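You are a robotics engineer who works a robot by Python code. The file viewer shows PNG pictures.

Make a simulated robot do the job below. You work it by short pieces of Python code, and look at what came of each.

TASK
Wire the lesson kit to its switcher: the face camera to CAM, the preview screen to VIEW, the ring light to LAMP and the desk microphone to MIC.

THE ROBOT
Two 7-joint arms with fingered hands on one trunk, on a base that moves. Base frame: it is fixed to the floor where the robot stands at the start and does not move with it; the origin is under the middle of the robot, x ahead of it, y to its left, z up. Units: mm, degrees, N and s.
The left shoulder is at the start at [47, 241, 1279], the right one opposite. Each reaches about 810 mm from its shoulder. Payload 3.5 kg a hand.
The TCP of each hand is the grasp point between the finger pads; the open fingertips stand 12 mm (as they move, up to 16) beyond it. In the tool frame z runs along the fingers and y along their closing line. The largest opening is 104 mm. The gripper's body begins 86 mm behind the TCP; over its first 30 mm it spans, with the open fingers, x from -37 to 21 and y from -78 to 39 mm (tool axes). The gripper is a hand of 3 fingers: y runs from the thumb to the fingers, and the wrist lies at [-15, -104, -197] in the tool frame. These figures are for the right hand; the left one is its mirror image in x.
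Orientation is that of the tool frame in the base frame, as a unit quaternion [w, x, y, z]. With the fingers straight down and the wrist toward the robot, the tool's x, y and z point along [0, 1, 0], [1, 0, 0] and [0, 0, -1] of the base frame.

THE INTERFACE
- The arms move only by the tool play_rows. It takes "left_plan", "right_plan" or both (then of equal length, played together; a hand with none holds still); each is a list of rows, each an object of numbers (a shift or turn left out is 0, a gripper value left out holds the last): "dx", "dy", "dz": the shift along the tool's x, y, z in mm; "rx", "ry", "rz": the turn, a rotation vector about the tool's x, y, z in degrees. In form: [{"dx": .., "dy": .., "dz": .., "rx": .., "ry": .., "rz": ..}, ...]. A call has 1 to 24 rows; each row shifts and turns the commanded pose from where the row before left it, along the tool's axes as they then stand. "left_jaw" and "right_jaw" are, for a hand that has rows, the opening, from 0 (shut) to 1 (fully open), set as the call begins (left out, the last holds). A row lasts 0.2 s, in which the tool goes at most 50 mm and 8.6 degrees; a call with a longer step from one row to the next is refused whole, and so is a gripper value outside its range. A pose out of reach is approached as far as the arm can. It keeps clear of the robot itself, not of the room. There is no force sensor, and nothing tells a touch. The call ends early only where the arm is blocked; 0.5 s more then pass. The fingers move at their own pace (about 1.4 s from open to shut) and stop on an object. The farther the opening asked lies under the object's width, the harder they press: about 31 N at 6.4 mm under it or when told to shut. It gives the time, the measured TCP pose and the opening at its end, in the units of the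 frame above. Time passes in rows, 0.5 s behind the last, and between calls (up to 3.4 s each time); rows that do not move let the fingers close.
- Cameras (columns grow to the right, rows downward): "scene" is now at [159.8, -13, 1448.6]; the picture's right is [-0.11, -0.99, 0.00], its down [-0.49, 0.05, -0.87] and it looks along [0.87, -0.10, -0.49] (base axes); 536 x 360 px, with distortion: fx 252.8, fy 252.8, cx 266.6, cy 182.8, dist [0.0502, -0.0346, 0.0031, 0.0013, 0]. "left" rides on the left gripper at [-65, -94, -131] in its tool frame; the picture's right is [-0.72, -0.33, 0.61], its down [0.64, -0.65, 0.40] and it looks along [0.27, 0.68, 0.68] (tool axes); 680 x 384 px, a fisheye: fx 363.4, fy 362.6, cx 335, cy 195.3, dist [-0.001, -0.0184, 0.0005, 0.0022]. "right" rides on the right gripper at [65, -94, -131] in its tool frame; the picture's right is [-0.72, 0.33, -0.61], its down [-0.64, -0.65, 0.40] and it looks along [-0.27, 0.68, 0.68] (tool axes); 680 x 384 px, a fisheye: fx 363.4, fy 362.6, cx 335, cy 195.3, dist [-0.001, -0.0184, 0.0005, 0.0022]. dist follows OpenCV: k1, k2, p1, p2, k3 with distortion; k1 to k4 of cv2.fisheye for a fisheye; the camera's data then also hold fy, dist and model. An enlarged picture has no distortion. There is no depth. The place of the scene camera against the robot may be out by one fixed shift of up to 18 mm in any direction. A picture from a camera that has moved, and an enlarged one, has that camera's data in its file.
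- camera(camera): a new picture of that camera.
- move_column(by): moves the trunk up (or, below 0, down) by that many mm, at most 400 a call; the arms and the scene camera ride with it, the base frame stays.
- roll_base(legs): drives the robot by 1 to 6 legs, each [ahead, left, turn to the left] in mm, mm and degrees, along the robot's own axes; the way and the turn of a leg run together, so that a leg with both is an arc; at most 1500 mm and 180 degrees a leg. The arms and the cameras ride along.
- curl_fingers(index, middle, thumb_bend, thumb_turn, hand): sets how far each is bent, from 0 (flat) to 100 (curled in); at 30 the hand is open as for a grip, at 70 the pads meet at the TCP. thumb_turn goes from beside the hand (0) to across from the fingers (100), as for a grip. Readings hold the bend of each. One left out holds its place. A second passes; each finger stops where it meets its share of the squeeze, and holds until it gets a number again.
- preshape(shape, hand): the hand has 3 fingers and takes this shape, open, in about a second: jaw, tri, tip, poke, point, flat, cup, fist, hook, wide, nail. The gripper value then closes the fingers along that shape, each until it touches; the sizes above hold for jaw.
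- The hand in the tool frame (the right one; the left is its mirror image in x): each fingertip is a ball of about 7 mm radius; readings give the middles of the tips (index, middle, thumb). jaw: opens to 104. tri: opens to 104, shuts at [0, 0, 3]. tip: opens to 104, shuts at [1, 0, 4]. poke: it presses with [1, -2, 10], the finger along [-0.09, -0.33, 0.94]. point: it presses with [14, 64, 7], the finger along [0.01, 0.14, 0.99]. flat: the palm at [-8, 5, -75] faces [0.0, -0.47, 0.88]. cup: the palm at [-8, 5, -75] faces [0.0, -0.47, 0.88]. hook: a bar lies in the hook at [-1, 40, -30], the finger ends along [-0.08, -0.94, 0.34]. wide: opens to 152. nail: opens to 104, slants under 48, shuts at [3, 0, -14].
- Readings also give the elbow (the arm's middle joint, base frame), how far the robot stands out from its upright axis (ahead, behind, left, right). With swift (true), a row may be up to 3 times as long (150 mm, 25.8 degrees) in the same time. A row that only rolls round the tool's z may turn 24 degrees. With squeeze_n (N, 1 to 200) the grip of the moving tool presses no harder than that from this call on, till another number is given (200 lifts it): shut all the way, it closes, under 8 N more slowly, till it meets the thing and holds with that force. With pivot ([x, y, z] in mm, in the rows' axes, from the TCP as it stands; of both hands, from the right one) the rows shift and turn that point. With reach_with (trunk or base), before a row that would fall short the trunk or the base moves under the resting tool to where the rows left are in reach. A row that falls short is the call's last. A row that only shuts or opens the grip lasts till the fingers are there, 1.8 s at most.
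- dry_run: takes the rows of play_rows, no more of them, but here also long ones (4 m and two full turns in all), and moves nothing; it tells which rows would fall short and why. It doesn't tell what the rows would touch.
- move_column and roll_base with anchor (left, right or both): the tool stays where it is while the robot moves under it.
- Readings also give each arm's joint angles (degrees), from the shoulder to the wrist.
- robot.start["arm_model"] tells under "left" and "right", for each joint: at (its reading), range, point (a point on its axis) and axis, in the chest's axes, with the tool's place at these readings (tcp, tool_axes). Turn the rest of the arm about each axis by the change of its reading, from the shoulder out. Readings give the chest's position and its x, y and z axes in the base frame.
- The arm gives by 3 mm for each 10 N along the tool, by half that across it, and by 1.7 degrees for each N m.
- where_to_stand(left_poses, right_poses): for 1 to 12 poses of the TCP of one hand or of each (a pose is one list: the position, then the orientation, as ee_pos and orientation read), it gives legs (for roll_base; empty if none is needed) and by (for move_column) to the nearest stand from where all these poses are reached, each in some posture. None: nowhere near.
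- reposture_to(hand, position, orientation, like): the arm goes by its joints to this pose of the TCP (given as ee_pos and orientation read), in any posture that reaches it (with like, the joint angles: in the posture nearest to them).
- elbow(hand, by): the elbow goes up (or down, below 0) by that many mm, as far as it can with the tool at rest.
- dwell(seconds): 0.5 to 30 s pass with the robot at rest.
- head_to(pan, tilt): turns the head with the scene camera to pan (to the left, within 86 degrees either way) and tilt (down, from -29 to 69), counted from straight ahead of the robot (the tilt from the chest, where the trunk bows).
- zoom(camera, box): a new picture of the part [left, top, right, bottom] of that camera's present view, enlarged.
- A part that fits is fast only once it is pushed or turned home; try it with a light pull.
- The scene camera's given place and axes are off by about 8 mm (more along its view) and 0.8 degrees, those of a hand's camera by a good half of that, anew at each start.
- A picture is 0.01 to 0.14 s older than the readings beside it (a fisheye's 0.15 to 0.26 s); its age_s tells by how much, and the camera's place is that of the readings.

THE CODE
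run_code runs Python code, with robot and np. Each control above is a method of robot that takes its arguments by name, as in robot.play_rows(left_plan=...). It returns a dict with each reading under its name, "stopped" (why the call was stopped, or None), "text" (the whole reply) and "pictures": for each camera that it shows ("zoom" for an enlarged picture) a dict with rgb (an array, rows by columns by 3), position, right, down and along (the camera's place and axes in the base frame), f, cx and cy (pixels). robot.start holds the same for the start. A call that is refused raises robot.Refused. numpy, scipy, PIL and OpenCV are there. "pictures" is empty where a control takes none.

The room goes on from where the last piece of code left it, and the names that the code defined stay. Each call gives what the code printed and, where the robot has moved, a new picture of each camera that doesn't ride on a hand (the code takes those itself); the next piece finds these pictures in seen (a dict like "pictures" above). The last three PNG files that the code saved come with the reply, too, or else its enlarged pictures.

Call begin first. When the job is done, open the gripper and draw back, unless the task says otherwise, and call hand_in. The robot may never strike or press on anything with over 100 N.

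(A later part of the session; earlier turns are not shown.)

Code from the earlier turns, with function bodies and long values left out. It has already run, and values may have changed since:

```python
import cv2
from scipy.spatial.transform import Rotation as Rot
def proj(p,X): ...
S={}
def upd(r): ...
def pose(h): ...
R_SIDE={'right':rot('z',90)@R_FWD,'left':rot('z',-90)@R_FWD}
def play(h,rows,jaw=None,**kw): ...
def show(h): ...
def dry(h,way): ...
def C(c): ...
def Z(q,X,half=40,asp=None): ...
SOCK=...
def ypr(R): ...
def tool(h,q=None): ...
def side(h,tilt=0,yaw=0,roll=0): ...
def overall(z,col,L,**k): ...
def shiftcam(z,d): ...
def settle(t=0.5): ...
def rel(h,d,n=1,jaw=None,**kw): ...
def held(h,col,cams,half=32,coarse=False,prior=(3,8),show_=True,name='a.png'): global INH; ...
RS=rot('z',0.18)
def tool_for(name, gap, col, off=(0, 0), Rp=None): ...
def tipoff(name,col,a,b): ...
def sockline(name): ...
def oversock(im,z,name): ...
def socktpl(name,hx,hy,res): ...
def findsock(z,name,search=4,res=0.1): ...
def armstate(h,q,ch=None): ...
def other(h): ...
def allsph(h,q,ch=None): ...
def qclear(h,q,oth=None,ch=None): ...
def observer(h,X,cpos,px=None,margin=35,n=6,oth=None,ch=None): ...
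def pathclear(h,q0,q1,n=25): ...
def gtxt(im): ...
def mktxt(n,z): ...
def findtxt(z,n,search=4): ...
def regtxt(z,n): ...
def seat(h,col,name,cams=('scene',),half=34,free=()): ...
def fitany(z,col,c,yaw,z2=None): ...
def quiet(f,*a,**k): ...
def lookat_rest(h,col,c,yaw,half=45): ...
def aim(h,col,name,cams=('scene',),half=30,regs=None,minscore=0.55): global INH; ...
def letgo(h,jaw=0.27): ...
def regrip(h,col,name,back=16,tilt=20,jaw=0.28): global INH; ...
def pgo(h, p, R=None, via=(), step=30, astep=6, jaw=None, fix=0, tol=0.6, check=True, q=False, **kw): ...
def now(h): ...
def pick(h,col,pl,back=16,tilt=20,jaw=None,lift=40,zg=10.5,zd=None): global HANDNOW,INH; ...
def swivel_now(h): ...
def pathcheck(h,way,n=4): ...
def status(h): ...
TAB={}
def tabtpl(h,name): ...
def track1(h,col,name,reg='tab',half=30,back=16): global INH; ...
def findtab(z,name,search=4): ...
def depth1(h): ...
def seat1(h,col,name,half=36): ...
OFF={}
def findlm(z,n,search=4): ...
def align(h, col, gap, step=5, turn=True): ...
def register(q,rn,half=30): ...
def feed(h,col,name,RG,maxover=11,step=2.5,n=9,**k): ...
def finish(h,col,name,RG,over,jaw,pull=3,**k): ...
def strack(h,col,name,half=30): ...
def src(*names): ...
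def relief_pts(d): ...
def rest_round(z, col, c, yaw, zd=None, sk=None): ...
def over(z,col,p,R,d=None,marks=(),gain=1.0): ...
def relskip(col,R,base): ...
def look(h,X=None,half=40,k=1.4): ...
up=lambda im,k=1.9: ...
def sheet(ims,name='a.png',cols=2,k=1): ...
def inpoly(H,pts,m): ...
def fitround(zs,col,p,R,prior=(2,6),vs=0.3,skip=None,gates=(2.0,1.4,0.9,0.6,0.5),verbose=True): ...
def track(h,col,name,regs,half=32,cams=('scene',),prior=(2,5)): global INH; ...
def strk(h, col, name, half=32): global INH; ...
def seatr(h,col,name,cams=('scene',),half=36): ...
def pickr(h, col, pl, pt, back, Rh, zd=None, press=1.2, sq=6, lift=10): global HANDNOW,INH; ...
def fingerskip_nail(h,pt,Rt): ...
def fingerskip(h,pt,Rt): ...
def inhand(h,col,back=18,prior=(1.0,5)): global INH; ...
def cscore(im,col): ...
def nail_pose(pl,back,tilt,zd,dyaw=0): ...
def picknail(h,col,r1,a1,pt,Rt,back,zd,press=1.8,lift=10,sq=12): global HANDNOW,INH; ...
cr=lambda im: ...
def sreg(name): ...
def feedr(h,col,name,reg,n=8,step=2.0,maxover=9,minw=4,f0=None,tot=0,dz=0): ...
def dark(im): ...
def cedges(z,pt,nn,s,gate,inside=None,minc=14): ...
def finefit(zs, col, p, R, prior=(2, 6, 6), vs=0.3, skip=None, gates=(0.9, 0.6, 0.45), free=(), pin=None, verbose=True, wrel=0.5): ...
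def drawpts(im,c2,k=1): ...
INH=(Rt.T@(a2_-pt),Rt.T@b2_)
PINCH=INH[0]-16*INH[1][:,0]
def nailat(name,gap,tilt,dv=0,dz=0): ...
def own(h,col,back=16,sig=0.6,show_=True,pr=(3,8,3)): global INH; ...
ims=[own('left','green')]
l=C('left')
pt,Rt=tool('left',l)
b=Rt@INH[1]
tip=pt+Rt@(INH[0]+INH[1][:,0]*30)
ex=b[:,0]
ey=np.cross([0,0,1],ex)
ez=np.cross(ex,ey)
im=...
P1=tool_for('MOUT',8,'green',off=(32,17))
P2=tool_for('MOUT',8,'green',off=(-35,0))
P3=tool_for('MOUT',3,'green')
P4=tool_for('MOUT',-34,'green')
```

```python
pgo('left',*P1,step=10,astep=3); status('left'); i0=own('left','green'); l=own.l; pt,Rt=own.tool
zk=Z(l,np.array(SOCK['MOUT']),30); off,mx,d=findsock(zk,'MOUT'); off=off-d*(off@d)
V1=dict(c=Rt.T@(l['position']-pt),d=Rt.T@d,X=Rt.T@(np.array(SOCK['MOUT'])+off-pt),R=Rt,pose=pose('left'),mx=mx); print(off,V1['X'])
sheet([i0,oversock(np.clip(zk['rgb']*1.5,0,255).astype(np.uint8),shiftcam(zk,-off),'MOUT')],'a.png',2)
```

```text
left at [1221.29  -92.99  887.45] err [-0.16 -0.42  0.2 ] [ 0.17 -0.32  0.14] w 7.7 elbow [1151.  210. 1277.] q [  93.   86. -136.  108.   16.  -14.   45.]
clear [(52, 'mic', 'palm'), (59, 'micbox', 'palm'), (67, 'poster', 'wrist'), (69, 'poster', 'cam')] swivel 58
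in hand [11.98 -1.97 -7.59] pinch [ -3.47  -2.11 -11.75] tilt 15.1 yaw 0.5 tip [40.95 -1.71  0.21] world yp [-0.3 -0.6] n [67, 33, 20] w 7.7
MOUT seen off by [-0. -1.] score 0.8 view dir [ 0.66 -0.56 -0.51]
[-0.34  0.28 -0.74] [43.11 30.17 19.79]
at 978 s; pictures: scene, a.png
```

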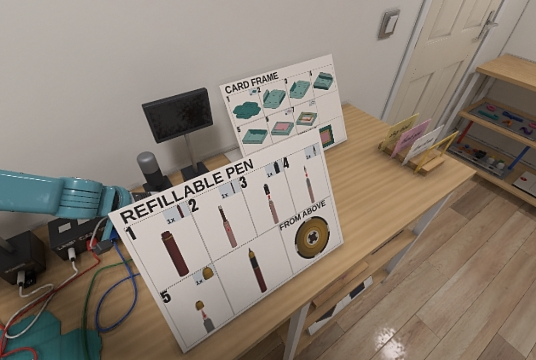

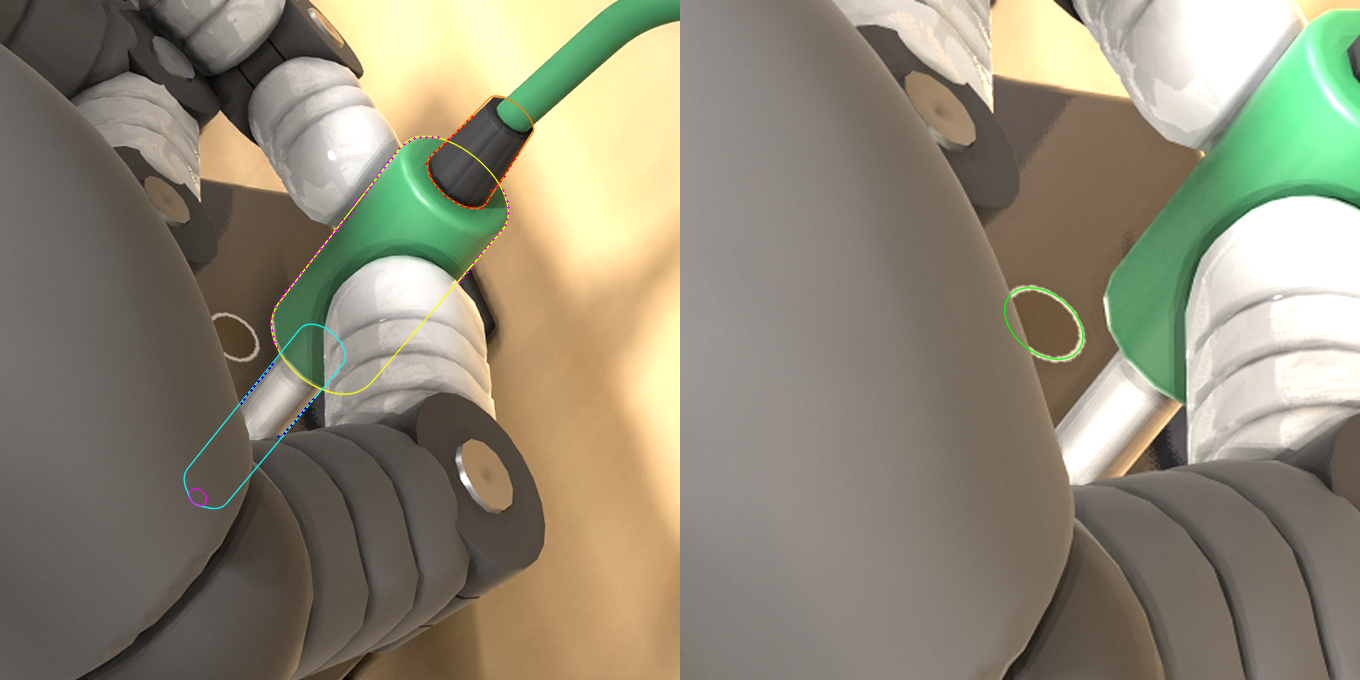

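```python
def trel(h,v,n=1,**kw):
    v=np.array(v,float)/n; return play(h,[dict(dx=float(v[0]),dy=float(v[1]),dz=float(v[2]))]*n,**kw)
RT=now('left')[1]; mv=RT.T@np.array([0,-67,-17.]); trel('left',mv,8); settle(); status('left')
i0=own('left','green'); l=own.l; pt,Rt=own.tool
zk=Z(l,np.array(SOCK['MOUT']),30); off,mx,d=findsock(zk,'MOUT'); off=off-d*(off@d)
V2=dict(c=Rt.T@(l['position']-pt),X=Rt.T@(np.array(SOCK['MOUT'])+off-pt)); print(off,'seen',V2['X'],'from view 1',V1['X']-mv)
def lineP(c,X): d=(X-c)/np.linalg.norm(X-c); return np.eye(3)-np.outer(d,d)
A1,A2=lineP(V1['c']-mv,V1['X']-mv),lineP(V2['c'],V2['X']); Xt=np.linalg.solve(A1+A2,A1@(V1['X']-mv)+A2@V2['X']); print('triangulated',Xt,'miss',A1@(Xt-V1['X']+mv))
sheet([i0,oversock(np.clip(zk['rgb']*1.5,0,255).astype(np.uint8),shiftcam(zk,-off),'MOUT')],'a.png',2)
```

```text
clear [(45, 'gusset', 'cam'), (51, 'micbox', 'palm'), (51, 'scrbox', 'palm'), (54, 'mic', 'flange')] swivel 57
in hand [12.09 -1.91 -7.73] pinch [ -3.39  -2.12 -11.74] tilt 14.5 yaw 0.8 tip [41.14 -1.51 -0.22] world yp [-0.5 -1.3] n [67, 33, 10] w 7.7
MOUT seen off by [-1.1 -1.7] score 0.95 view dir [ 0.79 -0.31 -0.52]
[-0.98 -0.72 -1.06] seen [ 48.27 -37.36   3.69] from view 1 [ 48.02 -36.78   3.3 ]
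triangulated [ 46.76 -38.15   1.75] miss [-0.07 -0.02  0.07]
at 980 s; pictures: scene, a.png
```

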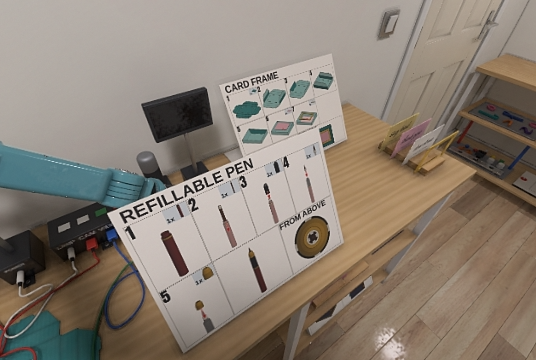

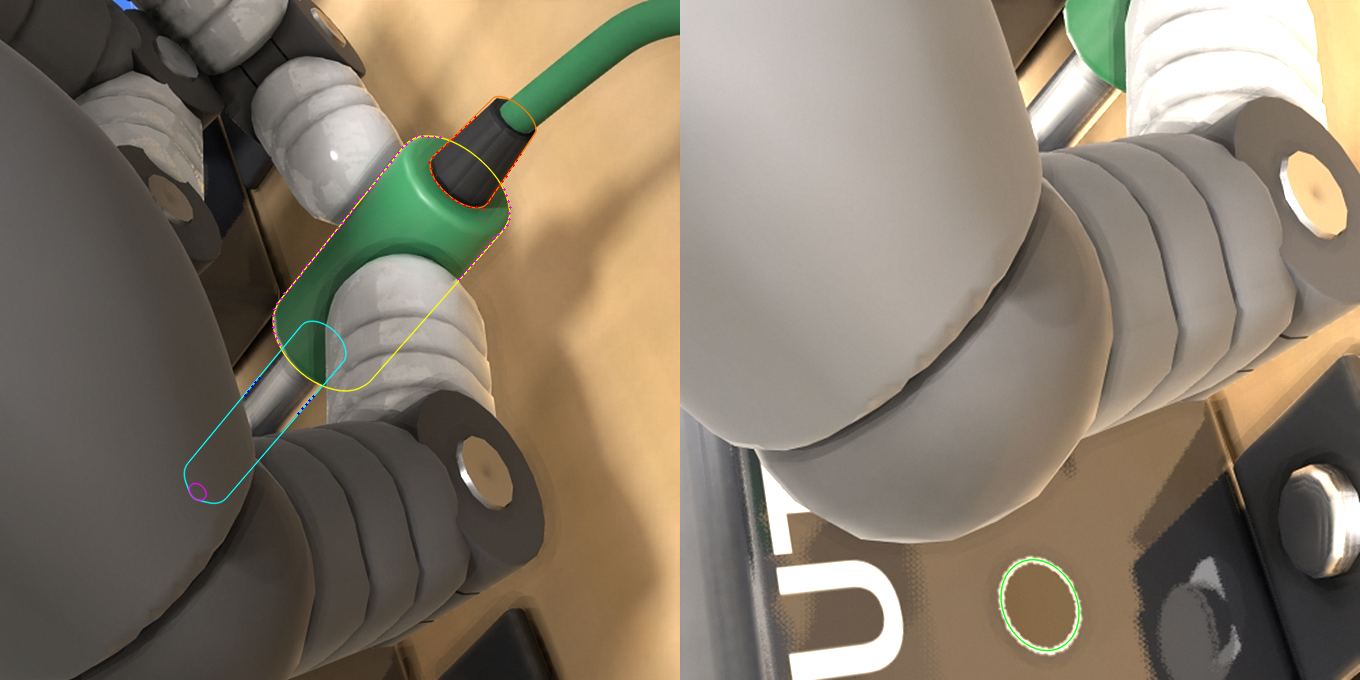

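```python
Xp=(V2['X']+V1['X']-mv)/2; XS=Xp+0.35*(Xt-Xp); UT=RT.T@np.array([1.,0.003,0]); print(XS)
def tipT(): return INH[0]+30*INH[1][:,0]
def togap(gap,n=3):
    global XS
    v=XS-gap*UT-tipT(); trel('left',v,n); XS=XS-v; settle()
def rep(tag=''):
    im=own('left','green',sig=1.0); e=RT@(tipT()-XS); ft=np.array(S['left_fingertips']); pt=now('left')[0]-SOCK['MOUT']
    print('  ',tag,'tip-socket (commanded)',e.round(1),'tool',pt.round(1),ft[0],ft[2]); return im
togap(5,6); status('left'); i0=rep(); togap(2.5,2); i1=rep()
ims=[i1]
for k in range(4):
    v=2.0*UT; trel('left',v,2); XS=XS-v; settle(); ims.append(rep(k))
sheet([ims[0],ims[-1]],'a.png',2)
```

```text
[ 47.66 -37.45   2.89]
clear [(44, 'micbox', 'palm'), (49, 'mic', 'palm'), (58, 'mic', 'flange'), (64, 'scrbox', 'palm')] swivel 56
in hand [12.18 -1.94 -7.57] pinch [ -3.32  -2.02 -11.53] tilt 14.3 yaw 0.3 tip [41.25 -1.8  -0.16] world yp [ 0.  -1.4] n [67, 30, 2] w 7.7
    tip-socket (commanded) [-4.9  0.3 -0. ] tool [-44.5  -0.8 -11.9] [ -2.7   9.6 -13.8] [ -3.  -13.4 -14.9]
in hand [12.24 -1.93 -7.58] pinch [ -3.26  -2.01 -11.53] tilt 14.3 yaw 0.3 tip [41.31 -1.79 -0.18] world yp [ 0.  -1.5] n [66, 28, 0] w 7.7
    tip-socket (commanded) [-2.4 -0.   0. ] tool [-42.6  -2.3 -12.8] [ -2.7   9.6 -13.8] [ -3.  -13.4 -14.9]
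in hand [12.   -2.28 -7.54] pinch [ -3.49  -2.   -11.52] tilt 14.4 yaw -1.0 tip [41.05 -2.82 -0.07] world yp [ 1.3 -1.3] n [67, 29, 0] w 7.7
   0 tip-socket (commanded) [-0.7  1.  -0.1] tool [-40.5  -1.6 -12.6] [ -2.7   9.6 -13.8] [ -3.  -13.4 -14.9]
in hand [12.04 -2.26 -7.53] pinch [ -3.46  -1.95 -11.46] tilt 14.2 yaw -1.1 tip [41.11 -2.84 -0.14] world yp [ 1.4 -1.6] n [66, 28, 0] w 7.7
   1 tip-socket (commanded) [ 1.4  1.  -0.1] tool [-38.1  -1.5 -12.3] [ -2.7   9.6 -13.8] [ -3.  -13.4 -14.9]
in hand [12.26 -1.95 -8.07] pinch [ -3.39  -1.96 -11.38] tilt 12.0 yaw 0.0 tip [41.6  -1.93 -1.85] world yp [ 0.3 -3.9] n [65, 32, 0] w 7.7
   2 tip-socket (commanded) [3.4 0.1 1.7] tool [-36.3  -0.5 -12.9] [ -2.7   9.6 -13.8] [ -3.  -13.4 -14.9]
in hand [12.32 -2.   -8.13] pinch [ -3.34  -2.   -11.39] tilt 11.7 yaw 0.0 tip [41.69 -1.99 -2.03] world yp [ 0.3 -4.1] n [65, 33, 0] w 7.7
   3 tip-socket (commanded) [5.4 0.2 1.9] tool [-33.8  -0.9 -11.5] [ -2.7   9.6 -13.8] [ -3.  -13.4 -14.9]
at 988 s; pictures: scene, a.png
```

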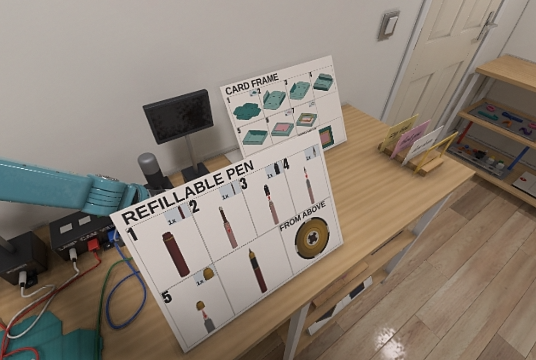

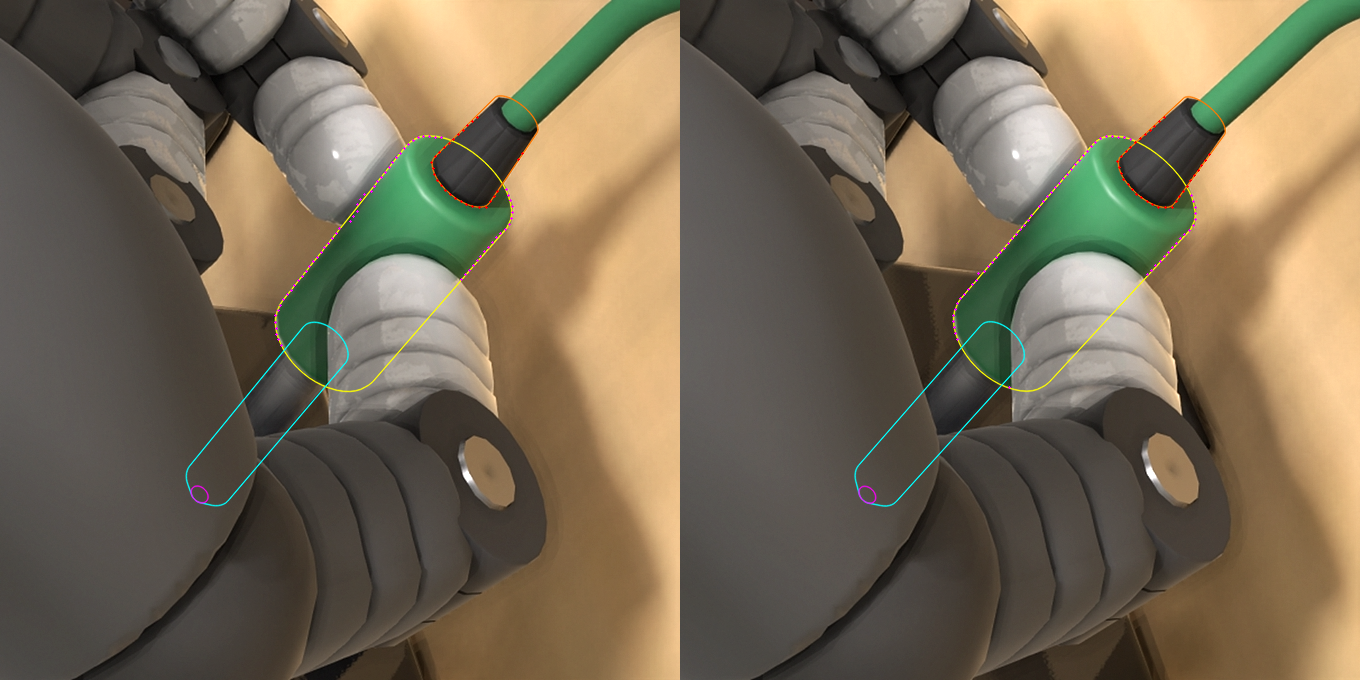

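```python
XS=XS+RT.T@np.array([0,0.2,1.8]); v=RT.T@np.array([1.0,0.2,2.4]); trel('left',v,3); XS=XS-v; settle(); ims=[rep('up')]
for k in range(3):
    v=3.0*UT; trel('left',v,2); XS=XS-v; settle(); ims.append(rep(k))
status('left'); sheet([ims[0],ims[-1]],'a.png',2)
```

```text
in hand [12.01 -1.97 -7.44] pinch [ -3.48  -2.01 -11.47] tilt 14.6 yaw 0.2 tip [41.04 -1.88  0.12] world yp [ 0.1 -1.2] n [66, 32, 0] w 7.7
   up tip-socket (commanded) [6.4 0.1 0.3] tool [-33.3  -0.8 -10.8] [ -2.7   9.6 -13.8] [ -3.  -13.4 -14.9]
in hand [12.04 -1.81 -7.25] pinch [ -3.41  -1.96 -11.41] tilt 15.1 yaw 0.5 tip [41.01 -1.54  0.55] world yp [-0.3 -0.7] n [65, 30, 0] w 7.7
   0 tip-socket (commanded) [ 9.5 -0.2 -0.1] tool [-30.2  -0.9  -9.8] [ -2.7   9.6 -13.8] [ -3.  -13.4 -14.9]
in hand [11.53 -1.91 -7.31] pinch [ -3.93  -1.91 -11.44] tilt 15.0 yaw 0.0 tip [40.51 -1.9   0.45] world yp [ 0.2 -0.7] n [67, 31, 0] w 7.4
   1 tip-socket (commanded) [11.9  0.1 -0.2] tool [-28.5  -1.  -10.6] [ -2.7   9.6 -13.8] [ -3.4 -12.2 -15.3]
in hand [11.26 -2.02 -7.13] pinch [ -4.16  -1.93 -11.39] tilt 15.4 yaw -0.3 tip [40.17 -2.2   0.86] world yp [ 0.6 -0.4] n [67, 31, 0] w 7.3
   2 tip-socket (commanded) [14.7  0.4 -0.7] tool [-25.6  -1.3  -9.2] [ -2.7   9.6 -13.8] [ -2.5 -13.2 -14.4]
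clear [(30, 'mic', 'palm'), (33, 'micbox', 'palm'), (40, 'mic', 'flange'), (55, 'scrbox', 'palm')] swivel 54
at 993 s; pictures: scene, a.png
```

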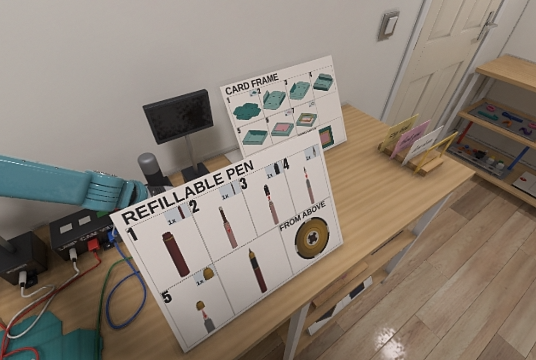

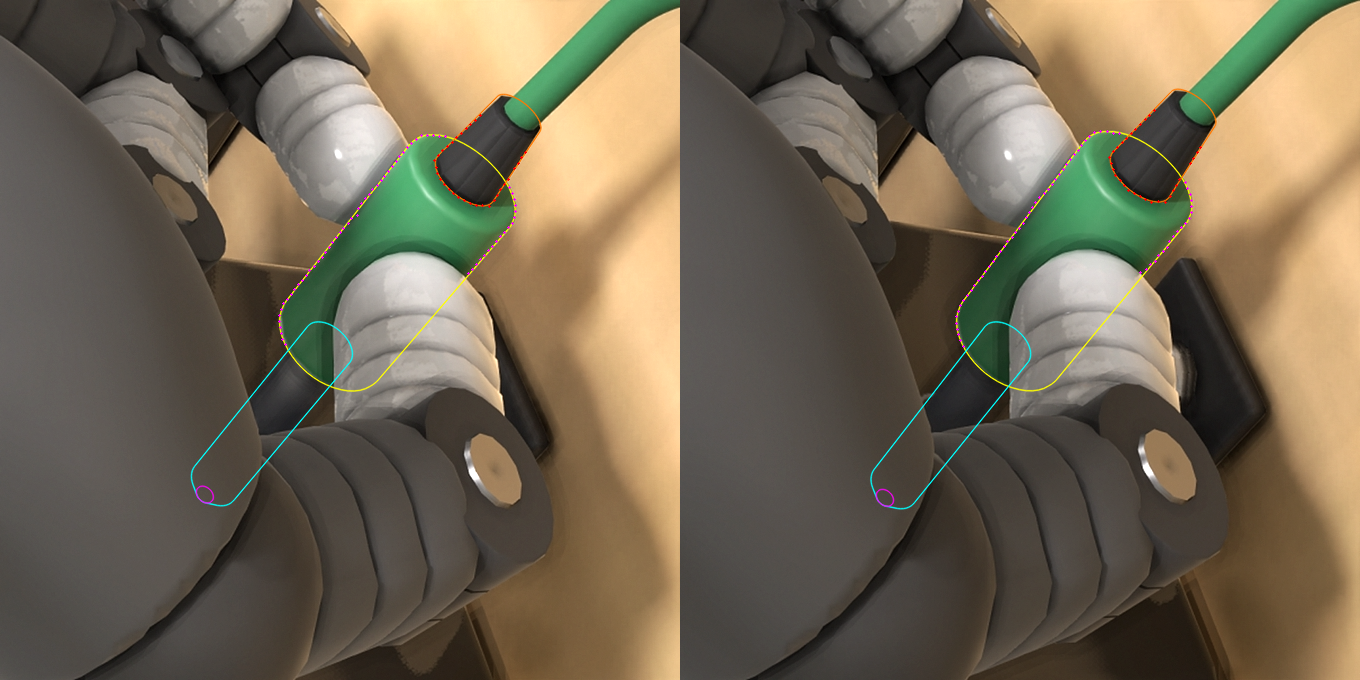

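```python
pv=INH[0]-15.3*INH[1][:,0]; play('left',[dict(ry=2.0)]*4,pivot=[float(x) for x in pv]); settle()
dR=Rot.from_rotvec(np.radians([0,8,0])).as_matrix(); XS=dR.T@(XS-pv)+pv; RT=RT@dR; UT=RT.T@np.array([1.,0.003,0]); print(ypr(pose('left')[1]@R_SIDE['left'].T))
dR2=Rot.from_rotvec(np.radians([0,6,0])).as_matrix(); INH=(dR2.T@(INH[0]-pv)+pv,dR2.T@INH[1])
ims=[rep('tilted')]; status('left')
for k in range(3):
    v=3.0*UT; trel('left',v,2); XS=XS-v; settle(); ims.append(rep(k))
status('left'); sheet([ims[0],ims[-1]],'a.png',2)
```

```text
[  0.14 -23.65  -0.3 ]
in hand [10.67 -1.77 -5.41] pinch [ -4.15  -1.86 -11.44] tilt 22.1 yaw 0.3 tip [38.45 -1.61  5.89] world yp [-0.1 -1.6] n [68, 22, 2] w 8.1
   tilted tip-socket (commanded) [14.7 -0.1  0.3] tool [-22.9  -1.1  -9.4] [ -3.6   9.7 -14.4] [ -2.7 -14.8 -14.4]
clear [(36, 'micbox', 'palm'), (39, 'mic', 'palm'), (54, 'mic', 'flange'), (57, 'scrbox', 'palm')] swivel 57
in hand [10.46 -1.78 -5.  ] pinch [ -4.22  -1.74 -11.36] tilt 23.4 yaw -0.1 tip [37.99 -1.85  6.91] world yp [ 0.3 -0.3] n [68, 22, 4] w 8.0
   0 tip-socket (commanded) [17.7  0.1 -0.8] tool [-21.3  -0.6  -8.3] [ -3.1   9.8 -14.4] [ -2.7 -14.8 -14.4]
in hand [10.29 -1.99 -5.02] pinch [ -4.41  -1.83 -11.36] tilt 23.3 yaw -0.6 tip [37.83 -2.29  6.85] world yp [ 0.7 -0.2] n [68, 24, 4] w 8.0
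   1 tip-socket (commanded) [20.5  0.5 -0.8] tool [-20.5  -1.1  -8.6] [ -3.1   9.8 -14.4] [ -2.7 -14.8 -14.4]
in hand [ 9.61 -1.93 -4.95] pinch [ -5.03  -1.81 -11.41] tilt 23.8 yaw -0.4 tip [37.06 -2.14  7.17] world yp [0.7 0.1] n [69, 23, 4] w 8.1
   2 tip-socket (commanded) [23.   0.4 -1.4] tool [-17.8  -1.9  -8.6] [ -3.1   9.8 -14.4] [ -2.7 -14.8 -14.4]
clear [(34, 'mic', 'palm'), (34, 'micbox', 'palm'), (49, 'mic', 'flange'), (54, 'scrbox', 'palm')] swivel 57
at 999 s; pictures: scene, a.png
```

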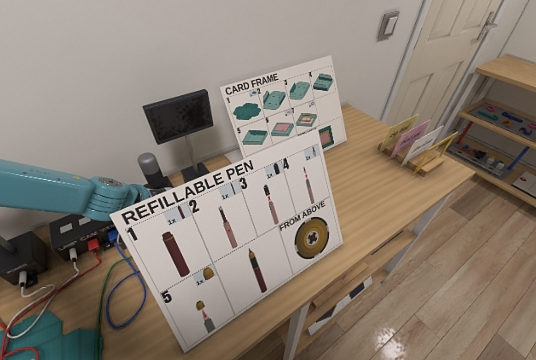

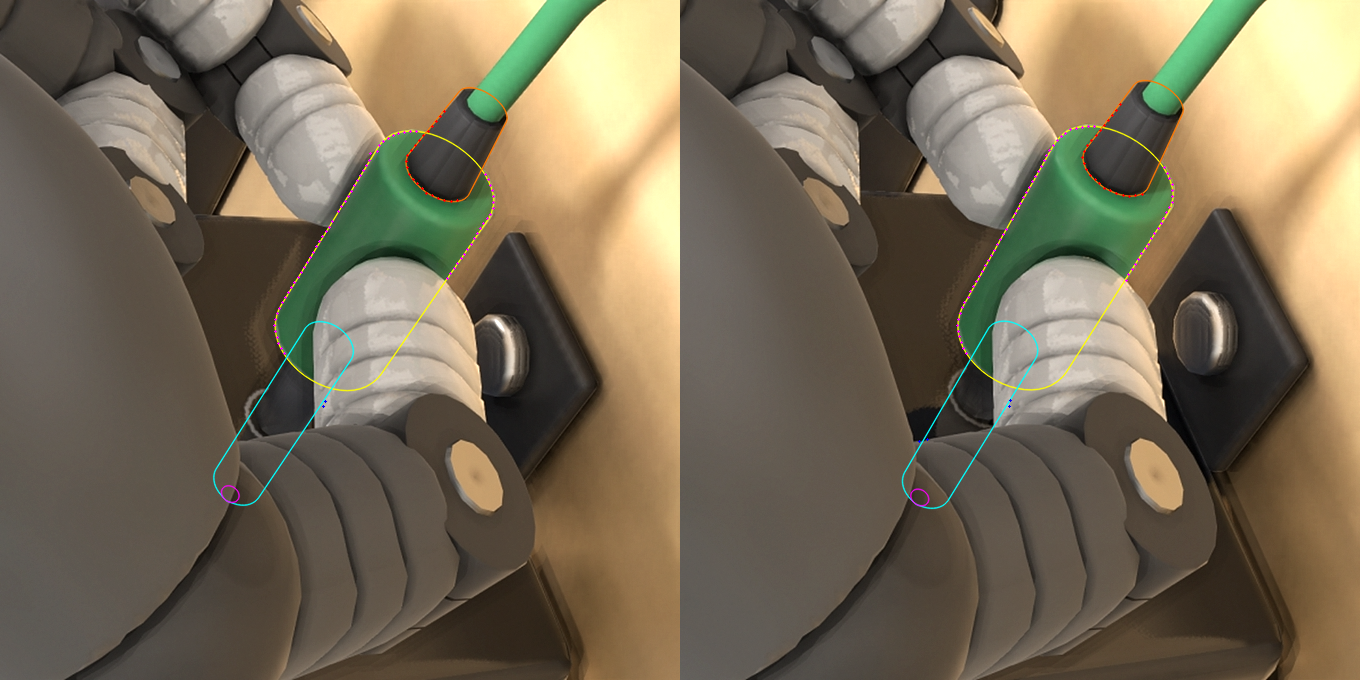

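```python
def gauge(name,off):
    # plug front relative to the socket; the shift along the line of sight is chosen to put the pin on the axis
    a,b=own.pose; r=np.array(SOCK[name])-own.l['position']; r/=np.linalg.norm(r); f=a-off-SOCK[name]; m=f-b[:,0]*f[0]/b[0,0]
    rr=r-b[:,0]*r[0]/b[0,0]; t=-(m[1:]@rr[1:])/(rr[1:]@rr[1:]); return f+t*r,t
l=own.l; zk=Z(l,np.array(SOCK['MOUT']),30); off,mx,d=findsock(zk,'MOUT'); off=off-d*(off@d); OFF['left']=off; print(off,gauge('MOUT',off))
T=tabtpl('left','MOUT')
sheet([oversock(np.clip(zk['rgb']*1.8,0,255).astype(np.uint8),shiftcam(zk,-off),'MOUT'),up(T,2)],'a.png',2)
```

```text
MOUT seen off by [-1.5 -2.2] score 0.5 view dir [ 0.73 -0.51 -0.46]
[-1.29 -0.6  -1.37] (array([-9.65, -0.23,  0.16]), np.float64(0.8443894093976994))
at 999 s; pictures: a.png
```

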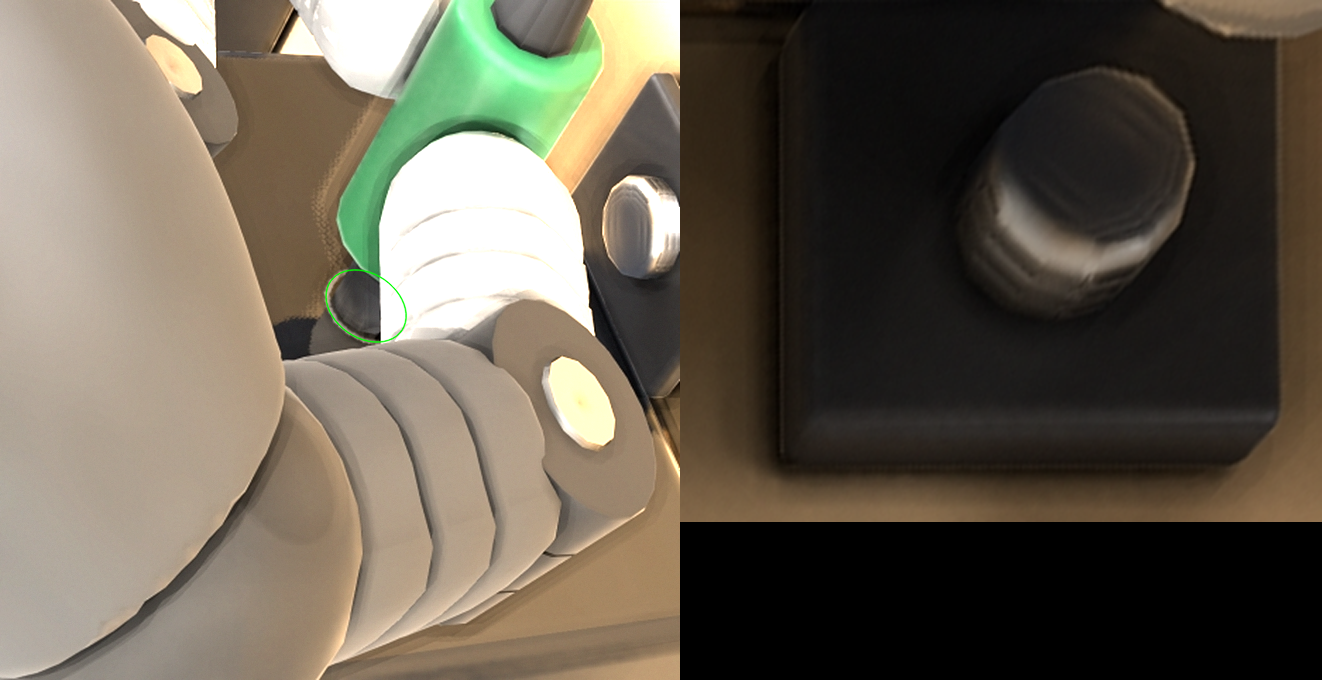

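```python
def dep(name,tag=''):
    global PINCH
    im=quiet(own,'left','green',back=dep.back,sig=1.0); off,mx,d=findtab(Z(own.l,TAB[name][0],28),name); off=off-d*(off@d); f,t=gauge(name,off); dep.f=f; ft=np.array(S['left_fingertips'])
    mid=(ft[0]+ft[2])/2; dep.back=float((INH[0]-PINCH)@INH[1][:,0])
    print(tag,'reg',round(mx,2),'front',f.round(1),'t',round(t,1),'yp',ypr(own.pose[1])[:2].round(1),'pinch behind front',round(dep.back,1),'inhand',INH[0].round(1),'tool',(now('left')[0]-SOCK[name]).round(1),'w',S['left_width']); return im
PINCH=np.array([-3.4,-1.9,-11.0]); dep.back=14.5; i0=dep('MOUT'); f0=dep.f[0]; tot=3.5
for k in range(7):
    trel('left',2.5*UT,2); tot+=2.5; settle(); i1=dep('MOUT',k); ov=tot-(dep.f[0]-f0); print('   over',round(ov,1))
    if dep.f[0]>-0.6 or ov>11 or dep.back<10.5 or S['left_width']<5: break
status('left'); sheet([i0,i1],'a.png',2)
```

```text
reg 1.0 front [-9.8 -0.1  0.1] t 0.5 yp [0.7 0.2] pinch behind front 14.3 inhand [ 9.6 -2.  -5. ] tool [-17.8  -1.9  -8.6] w 8.1
0 reg 1.0 front [-9.2 -0.1 -0.1] t 0.8 yp [ 0.8 -0.8] pinch behind front 13.0 inhand [ 8.1 -1.9 -4.9] tool [-15.9  -1.7  -7.5] w 8.1
   over 5.3
1 reg 0.98 front [-9.4 -0.  -0.4] t 0.1 yp [ 1.  -1.6] pinch behind front 10.9 inhand [ 6.  -1.8 -5.2] tool [-13.4  -1.1  -7.8] w 7.0
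   over 8.1
2 reg 0.98 front [-8.6  0.1 -0.5] t 1.8 yp [ 1.4 -1.7] pinch behind front 8.1 inhand [ 3.4 -2.  -6.2] tool [-10.7  -1.1  -7.2] w 7.0
   over 9.8
clear [(28, 'mic', 'palm'), (30, 'micbox', 'palm'), (44, 'mic', 'flange'), (52, 'scrbox', 'palm')] swivel 57
at 1002 s; pictures: scene, a.png
```

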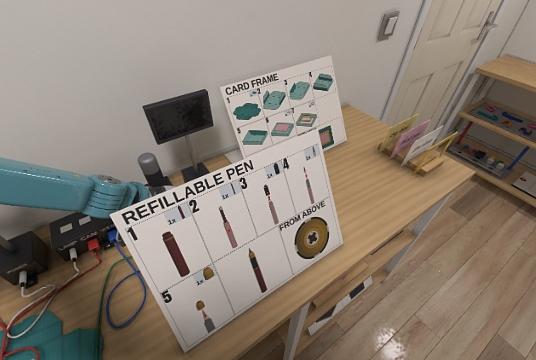

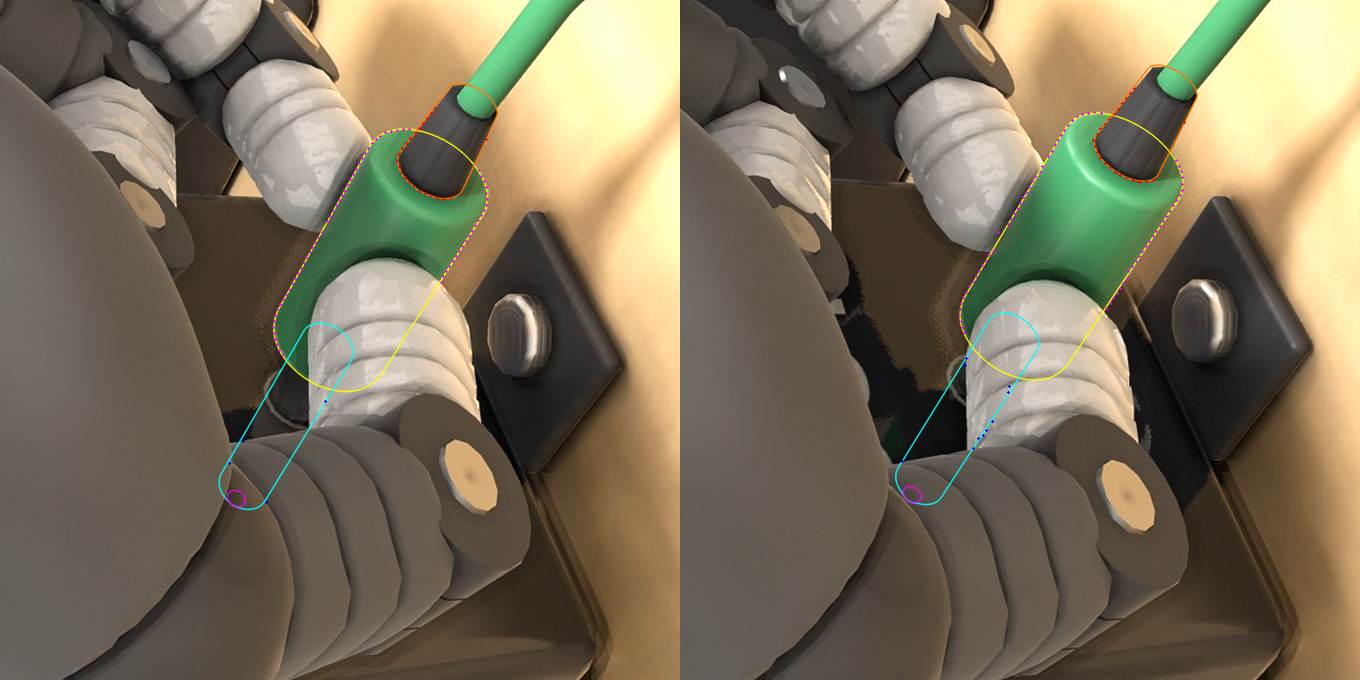

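```python
trel('left',-3.5*UT,2); play('left',[dict(dx=0)],jaw=0.24); settle()
p,R=pose('left'); R1=side('left',20,0.18); p1=np.array(SOCK['MOUT'])+[-36,0,30]; pathcheck('left',[(p+[-6,0,22],R),(p1,R1)],1)
pgo('left',p1,R1,via=[(p+[-6,0,22],R)],step=8,astep=3); upd(robot.preshape(shape='tip',hand='left')); play('left',[dict(dx=0)],jaw=0.21); settle(); status('left')
l=C('left'); pt,Rt=tool('left',l); X=np.array(SOCK['MOUT']); z=Z(l,X-[18,0,0],36)
a,b=fitround([z],'green',X-[9,0,0]+OFF['left']*0.7,RS,prior=(1,4),skip=fingerskip('left',pt,Rt),gates=(3,2,1.2)); a,b=finefit([z],'green',a,b,prior=(1,5,5))
sheet([over(z,'green',a,b,gain=1.2)],'a.png',1)
```

```text
[1253. -122.  894.] [(32, 'mic', 'palm'), (49, 'mic', 'flange')] L 404 [59, 63, 64, 62, 57, 44, 8]
[1232. -123.  911.] [(47, 'mic', 'palm'), (53, 'poster', 'wrist')] L 387 [53, 57, 57, 54, 48, 34, 3]
left at [1230.08 -123.14  910.83] err [ 2.42 -0.16 -0.03] [-0.03  0.17  0.14] w 25.5 elbow [1155.  192. 1288.] q [  83.   83. -123.  108.   17.  -20.   43.]
clear [(50, 'mic', 'palm'), (50, 'poster', 'wrist'), (54, 'poster', 'cam'), (57, 'poster', 'fore')] swivel 61
green p [1257.11 -121.92  880.43] ypr [ 1.09 -1.35] n [65, 31] rms [0.15, 0.22] shift []
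green p [1256.84 -121.84  880.73] yp [ 0.54 -1.  ] n [63, 33, 0] rms [0.08, 0.05, None] shift [] {}
at 1011 s; pictures: scene, a.png
```

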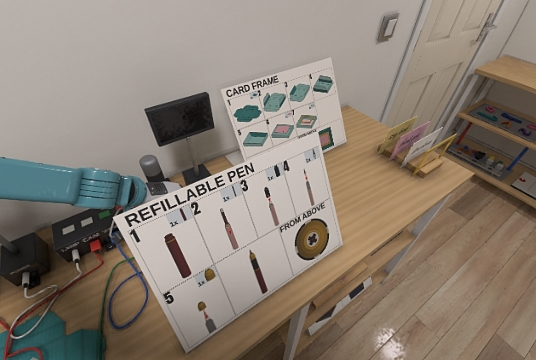

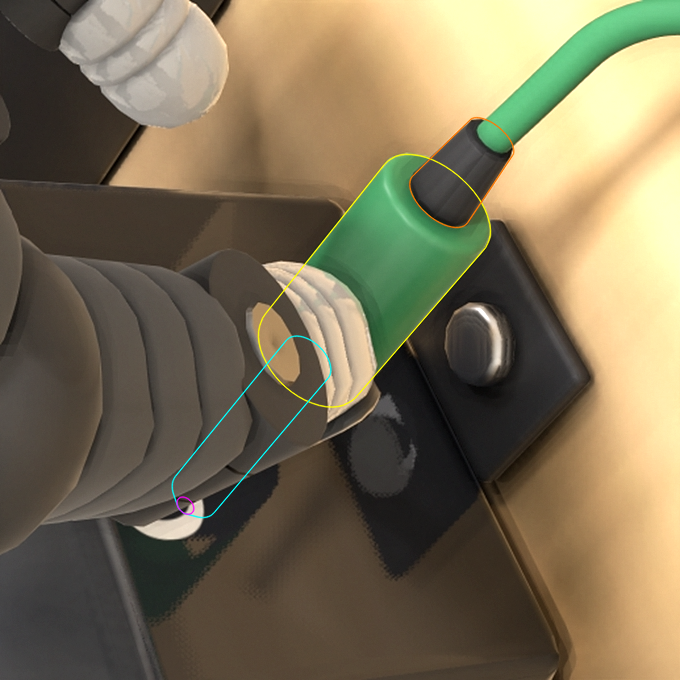

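```python
off,mx,d=findtab(Z(l,TAB['MOUT'][0],28),'MOUT'); off=off-d*(off@d); own.l=l; own.pose=(a,b); f,t=gauge('MOUT',off); print(mx,off,f,t)
r=X-l['position']; r/=np.linalg.norm(r); ptrue=pt-off+0.8*r; tgt=X+[-9,0,-0.2]-b[:,0]*20.5-Rt@np.array([-0.5,0.0,1.3]); dl=tgt-ptrue; print(dl)
rel('left',[dl[0],dl[1],dl[2]*0.4],n=3); rel('left',[0,0,dl[2]*0.6],n=4); settle()
l=C('left'); pt,Rt=tool('left',l); z=Z(l,X-[18,0,0],36); off,mx,d=findtab(Z(l,TAB['MOUT'][0],28),'MOUT'); off=off-d*(off@d); print(mx,off)
a,b=fitround([z],'green',X-[9,0,0]+off-0.8*r,b,prior=(0.5,4),skip=fingerskip('left',pt,Rt),gates=(3,2,1.2)); a,b=finefit([z],'green',a,b,prior=(0.3,5,5)); INH=(Rt.T@(a-pt),Rt.T@b); print('pinch',INH[0]-20.5*INH[1][:,0],S['left_fingertips'])
sheet([over(z,'green',a,b,gain=1.2)],'a.png',1)
```

```text
0.972571849822998 [-1.04 -0.39 -0.66] [-9.03  0.82 -0.82] 2.359040746712431
[  7.55  -0.36 -29.01]
0.9906063079833984 [-0.51 -0.57 -0.09]
green p [1258.58 -123.16  880.9 ] ypr [ 0.93 -1.9 ] n [54, 33] rms [0.04, 0.18] shift []
green p [1258.61 -123.1   880.85] yp [ 0.82 -1.55] n [59, 32, 0] rms [0.05, 0.04, None] shift [] {}
pinch [-1.65 -1.09  1.15] [[-0.2, 17.8, 3.9], [9.8, -3.9, -48.0], [0.8, -19.0, 3.0]]
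at 1013 s; pictures: scene, a.png
```

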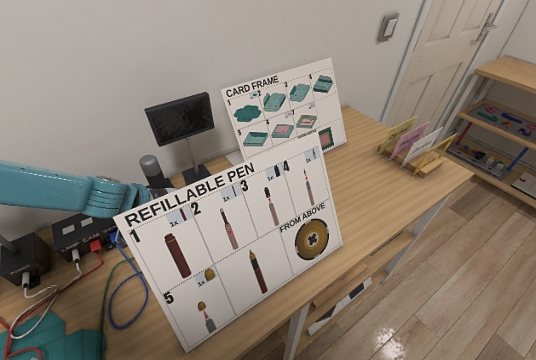

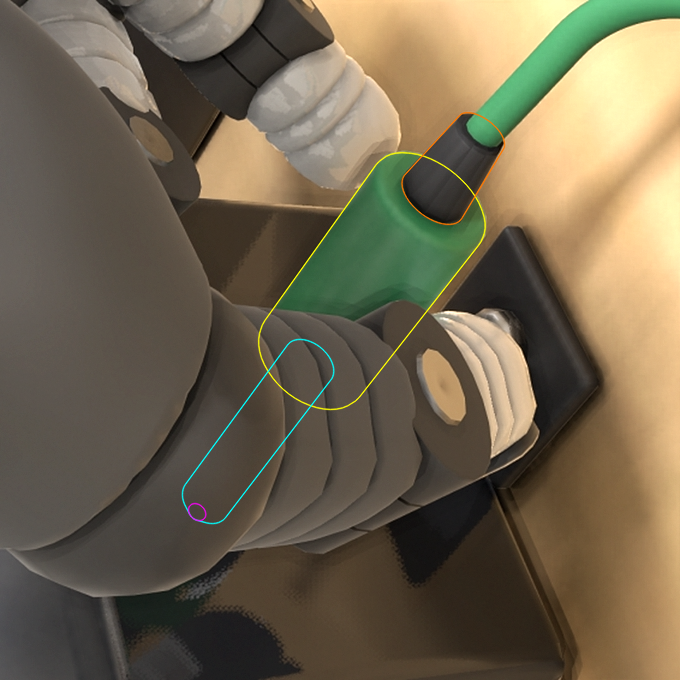

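```python
trel('left',[-0.5,-0.8,0]); play('left',[dict(dx=0)],jaw=0.0,squeeze_n=7); settle(1); play('left',[dict(dx=0)]*3,jaw=0.0,squeeze_n=24); settle(1)
RT=now('left')[1]; UT=RT.T@np.array([1.,0.003,0]); PINCH=np.array([-0.8,-0.3,1.2]); INH=(INH[0]+[0.5,0.8,0],INH[1]); dep.back=20; i0=dep('MOUT'); print(S['left_fingertips']); f0=dep.f[0]; tot=0
for k in range(7):
    trel('left',2.5*UT,2); tot+=2.5; settle(); i1=dep('MOUT',k); ov=tot-(dep.f[0]-f0); print('   over',round(ov,1))
    if dep.f[0]>-0.6 or ov>11 or dep.back<13 or S['left_width']<7: break
status('left'); sheet([i0,i1],'a.png',2)
```

```text
reg 0.99 front [-7.3 -0.1 -0.4] t 2.8 yp [ 2.2 -1.1] pinch behind front 19.7 inhand [18.2 -0.2  6.6] tool [-29.8   1.2   1.1] w 8.3
[[-0.4, 10.5, 3.9], [7.1, -2.7, -58.4], [0.2, -11.2, 1.5]]
0 reg 0.99 front [-7.7 -0.3 -0.2] t 3.3 yp [ 2.3 -1.2] pinch behind front 19.2 inhand [17.7 -0.3  6.5] tool [-29.5   0.1   0.5] w 8.4
   over 2.8
1 reg 0.99 front [-7.8 -0.5 -0.1] t 3.2 yp [ 2.7 -1.8] pinch behind front 18.5 inhand [17.  -0.6  6.3] tool [-28.9   0.3   0.6] w 8.5
   over 5.5
2 reg 0.99 front [-8.5 -0.3 -0.3] t 0.9 yp [ 2.4 -1.6] pinch behind front 18.1 inhand [16.6 -0.7  6.2] tool [-27.7   0.1   0.1] w 8.5
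   over 8.7
3 reg 0.99 front [-8.6 -0.4 -0. ] t 1.0 yp [ 2.1 -0.8] pinch behind front 18.0 inhand [16.4 -0.6  6.5] tool [-27.7  -0.8   0.7] w 8.4
   over 11.3
clear [(38, 'mic', 'palm'), (44, 'micbox', 'palm'), (49, 'mic', 'flange'), (63, 'scrbox', 'palm')] swivel 57
at 1022 s; pictures: scene, a.png
```

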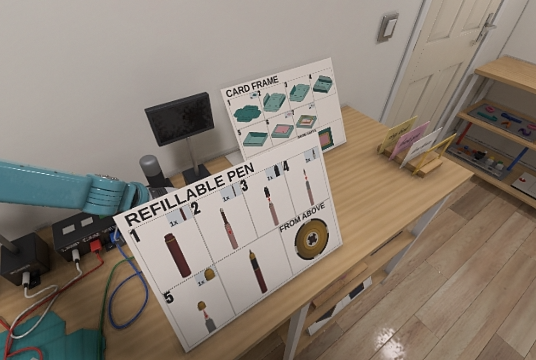

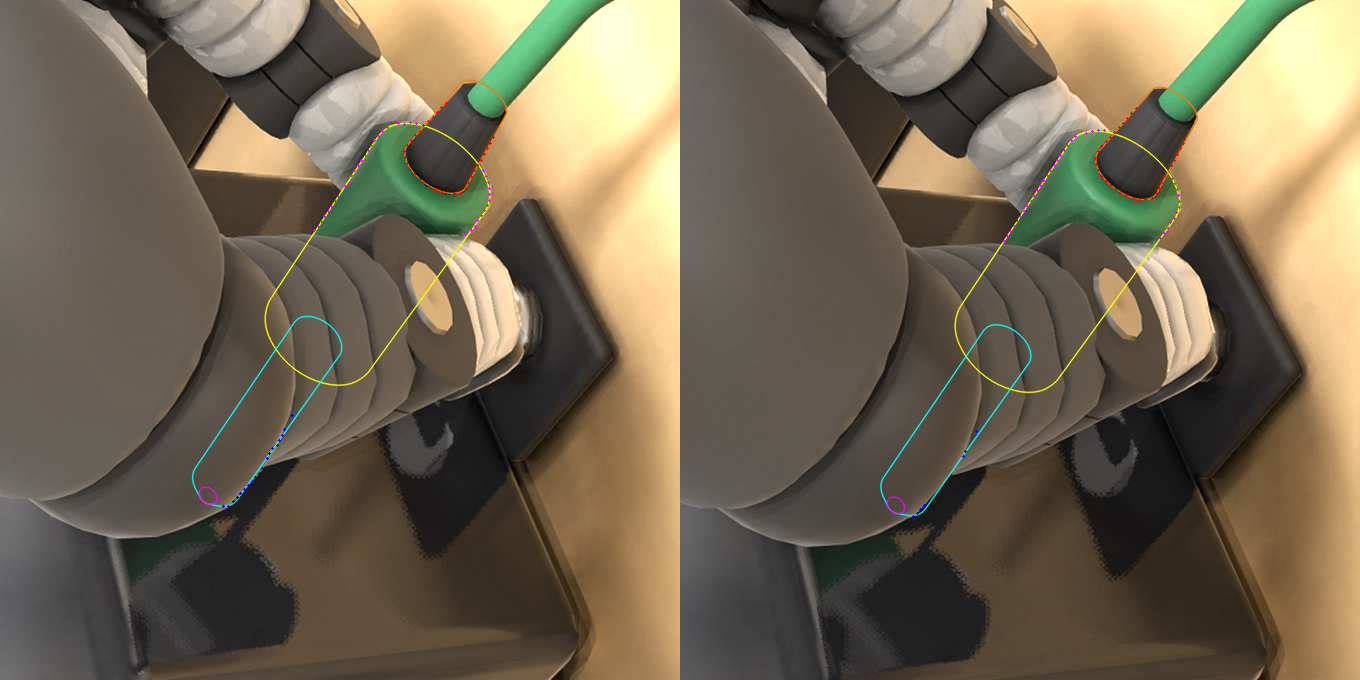

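```python
_ce=cedges
def nopin(flag): 
    global NOPIN; NOPIN=flag
NOPIN=True
def cedges(z,pt,nn,s,gate,inside=None,minc=14):
    P,ok=_ce(z,pt,nn,s,gate,inside,minc)
    if NOPIN and len(pt)>=80 and len(pt)<=100: ok[:]=False
    return P,ok
i0=dep('MOUT','again'); print([len(c) for c in finefit.pts[0]])
trel('left',RT.T@np.array([0,2.0,0]),2); settle(); i0=dep('MOUT','side'); f0=-8.8
for k in range(3):
    if dep.f[0]>-0.6: break
    trel('left',RT.T@np.array([2.5,0.4,0]),2); tot+=2.5; settle(); i1=dep('MOUT',k); ov=tot-(dep.f[0]-f0); print('   over',round(ov,1))
    if dep.back<13 or S['left_width']<7: break
status('left'); sheet([i0,i1],'a.png',2)
```

```text
again reg 0.99 front [-9.1 -0.3 -0. ] t 0.4 yp [ 1.5 -0.1] pinch behind front 17.9 inhand [16.2 -0.5  6.7] tool [-27.7  -0.8   0.7] w 8.4
[39, 32, 0]
side reg 0.99 front [-9.  -0.2  0. ] t 0.5 yp [ 1.4 -0.1] pinch behind front 17.9 inhand [16.3 -0.3  6.6] tool [-27.7  -0.5   0.6] w 8.4
0 reg 0.98 front [-4.3  0.1 -0.1] t 1.9 yp [0.4 0.3] pinch behind front 18.4 inhand [16.8  0.1  6.6] tool [-23.8   1.5   0.8] w 8.4
   over 8.0
1 reg 0.98 front [-2.   0.3 -0.3] t 0.7 yp [0.4 0.3] pinch behind front 18.4 inhand [16.7  0.1  6.8] tool [-21.4   0.8   0.7] w 8.4
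   over 8.2
2 reg 0.97 front [ 0.2  0.4 -0.4] t 0.8 yp [0.1 0.4] pinch behind front 18.5 inhand [17.   0.1  6.6] tool [-18.8   1.5   0.9] w 8.4
   over 8.5
clear [(29, 'mic', 'palm'), (39, 'micbox', 'palm'), (43, 'mic', 'flange'), (61, 'scrbox', 'palm')] swivel 56
at 1027 s; pictures: scene, a.png
```

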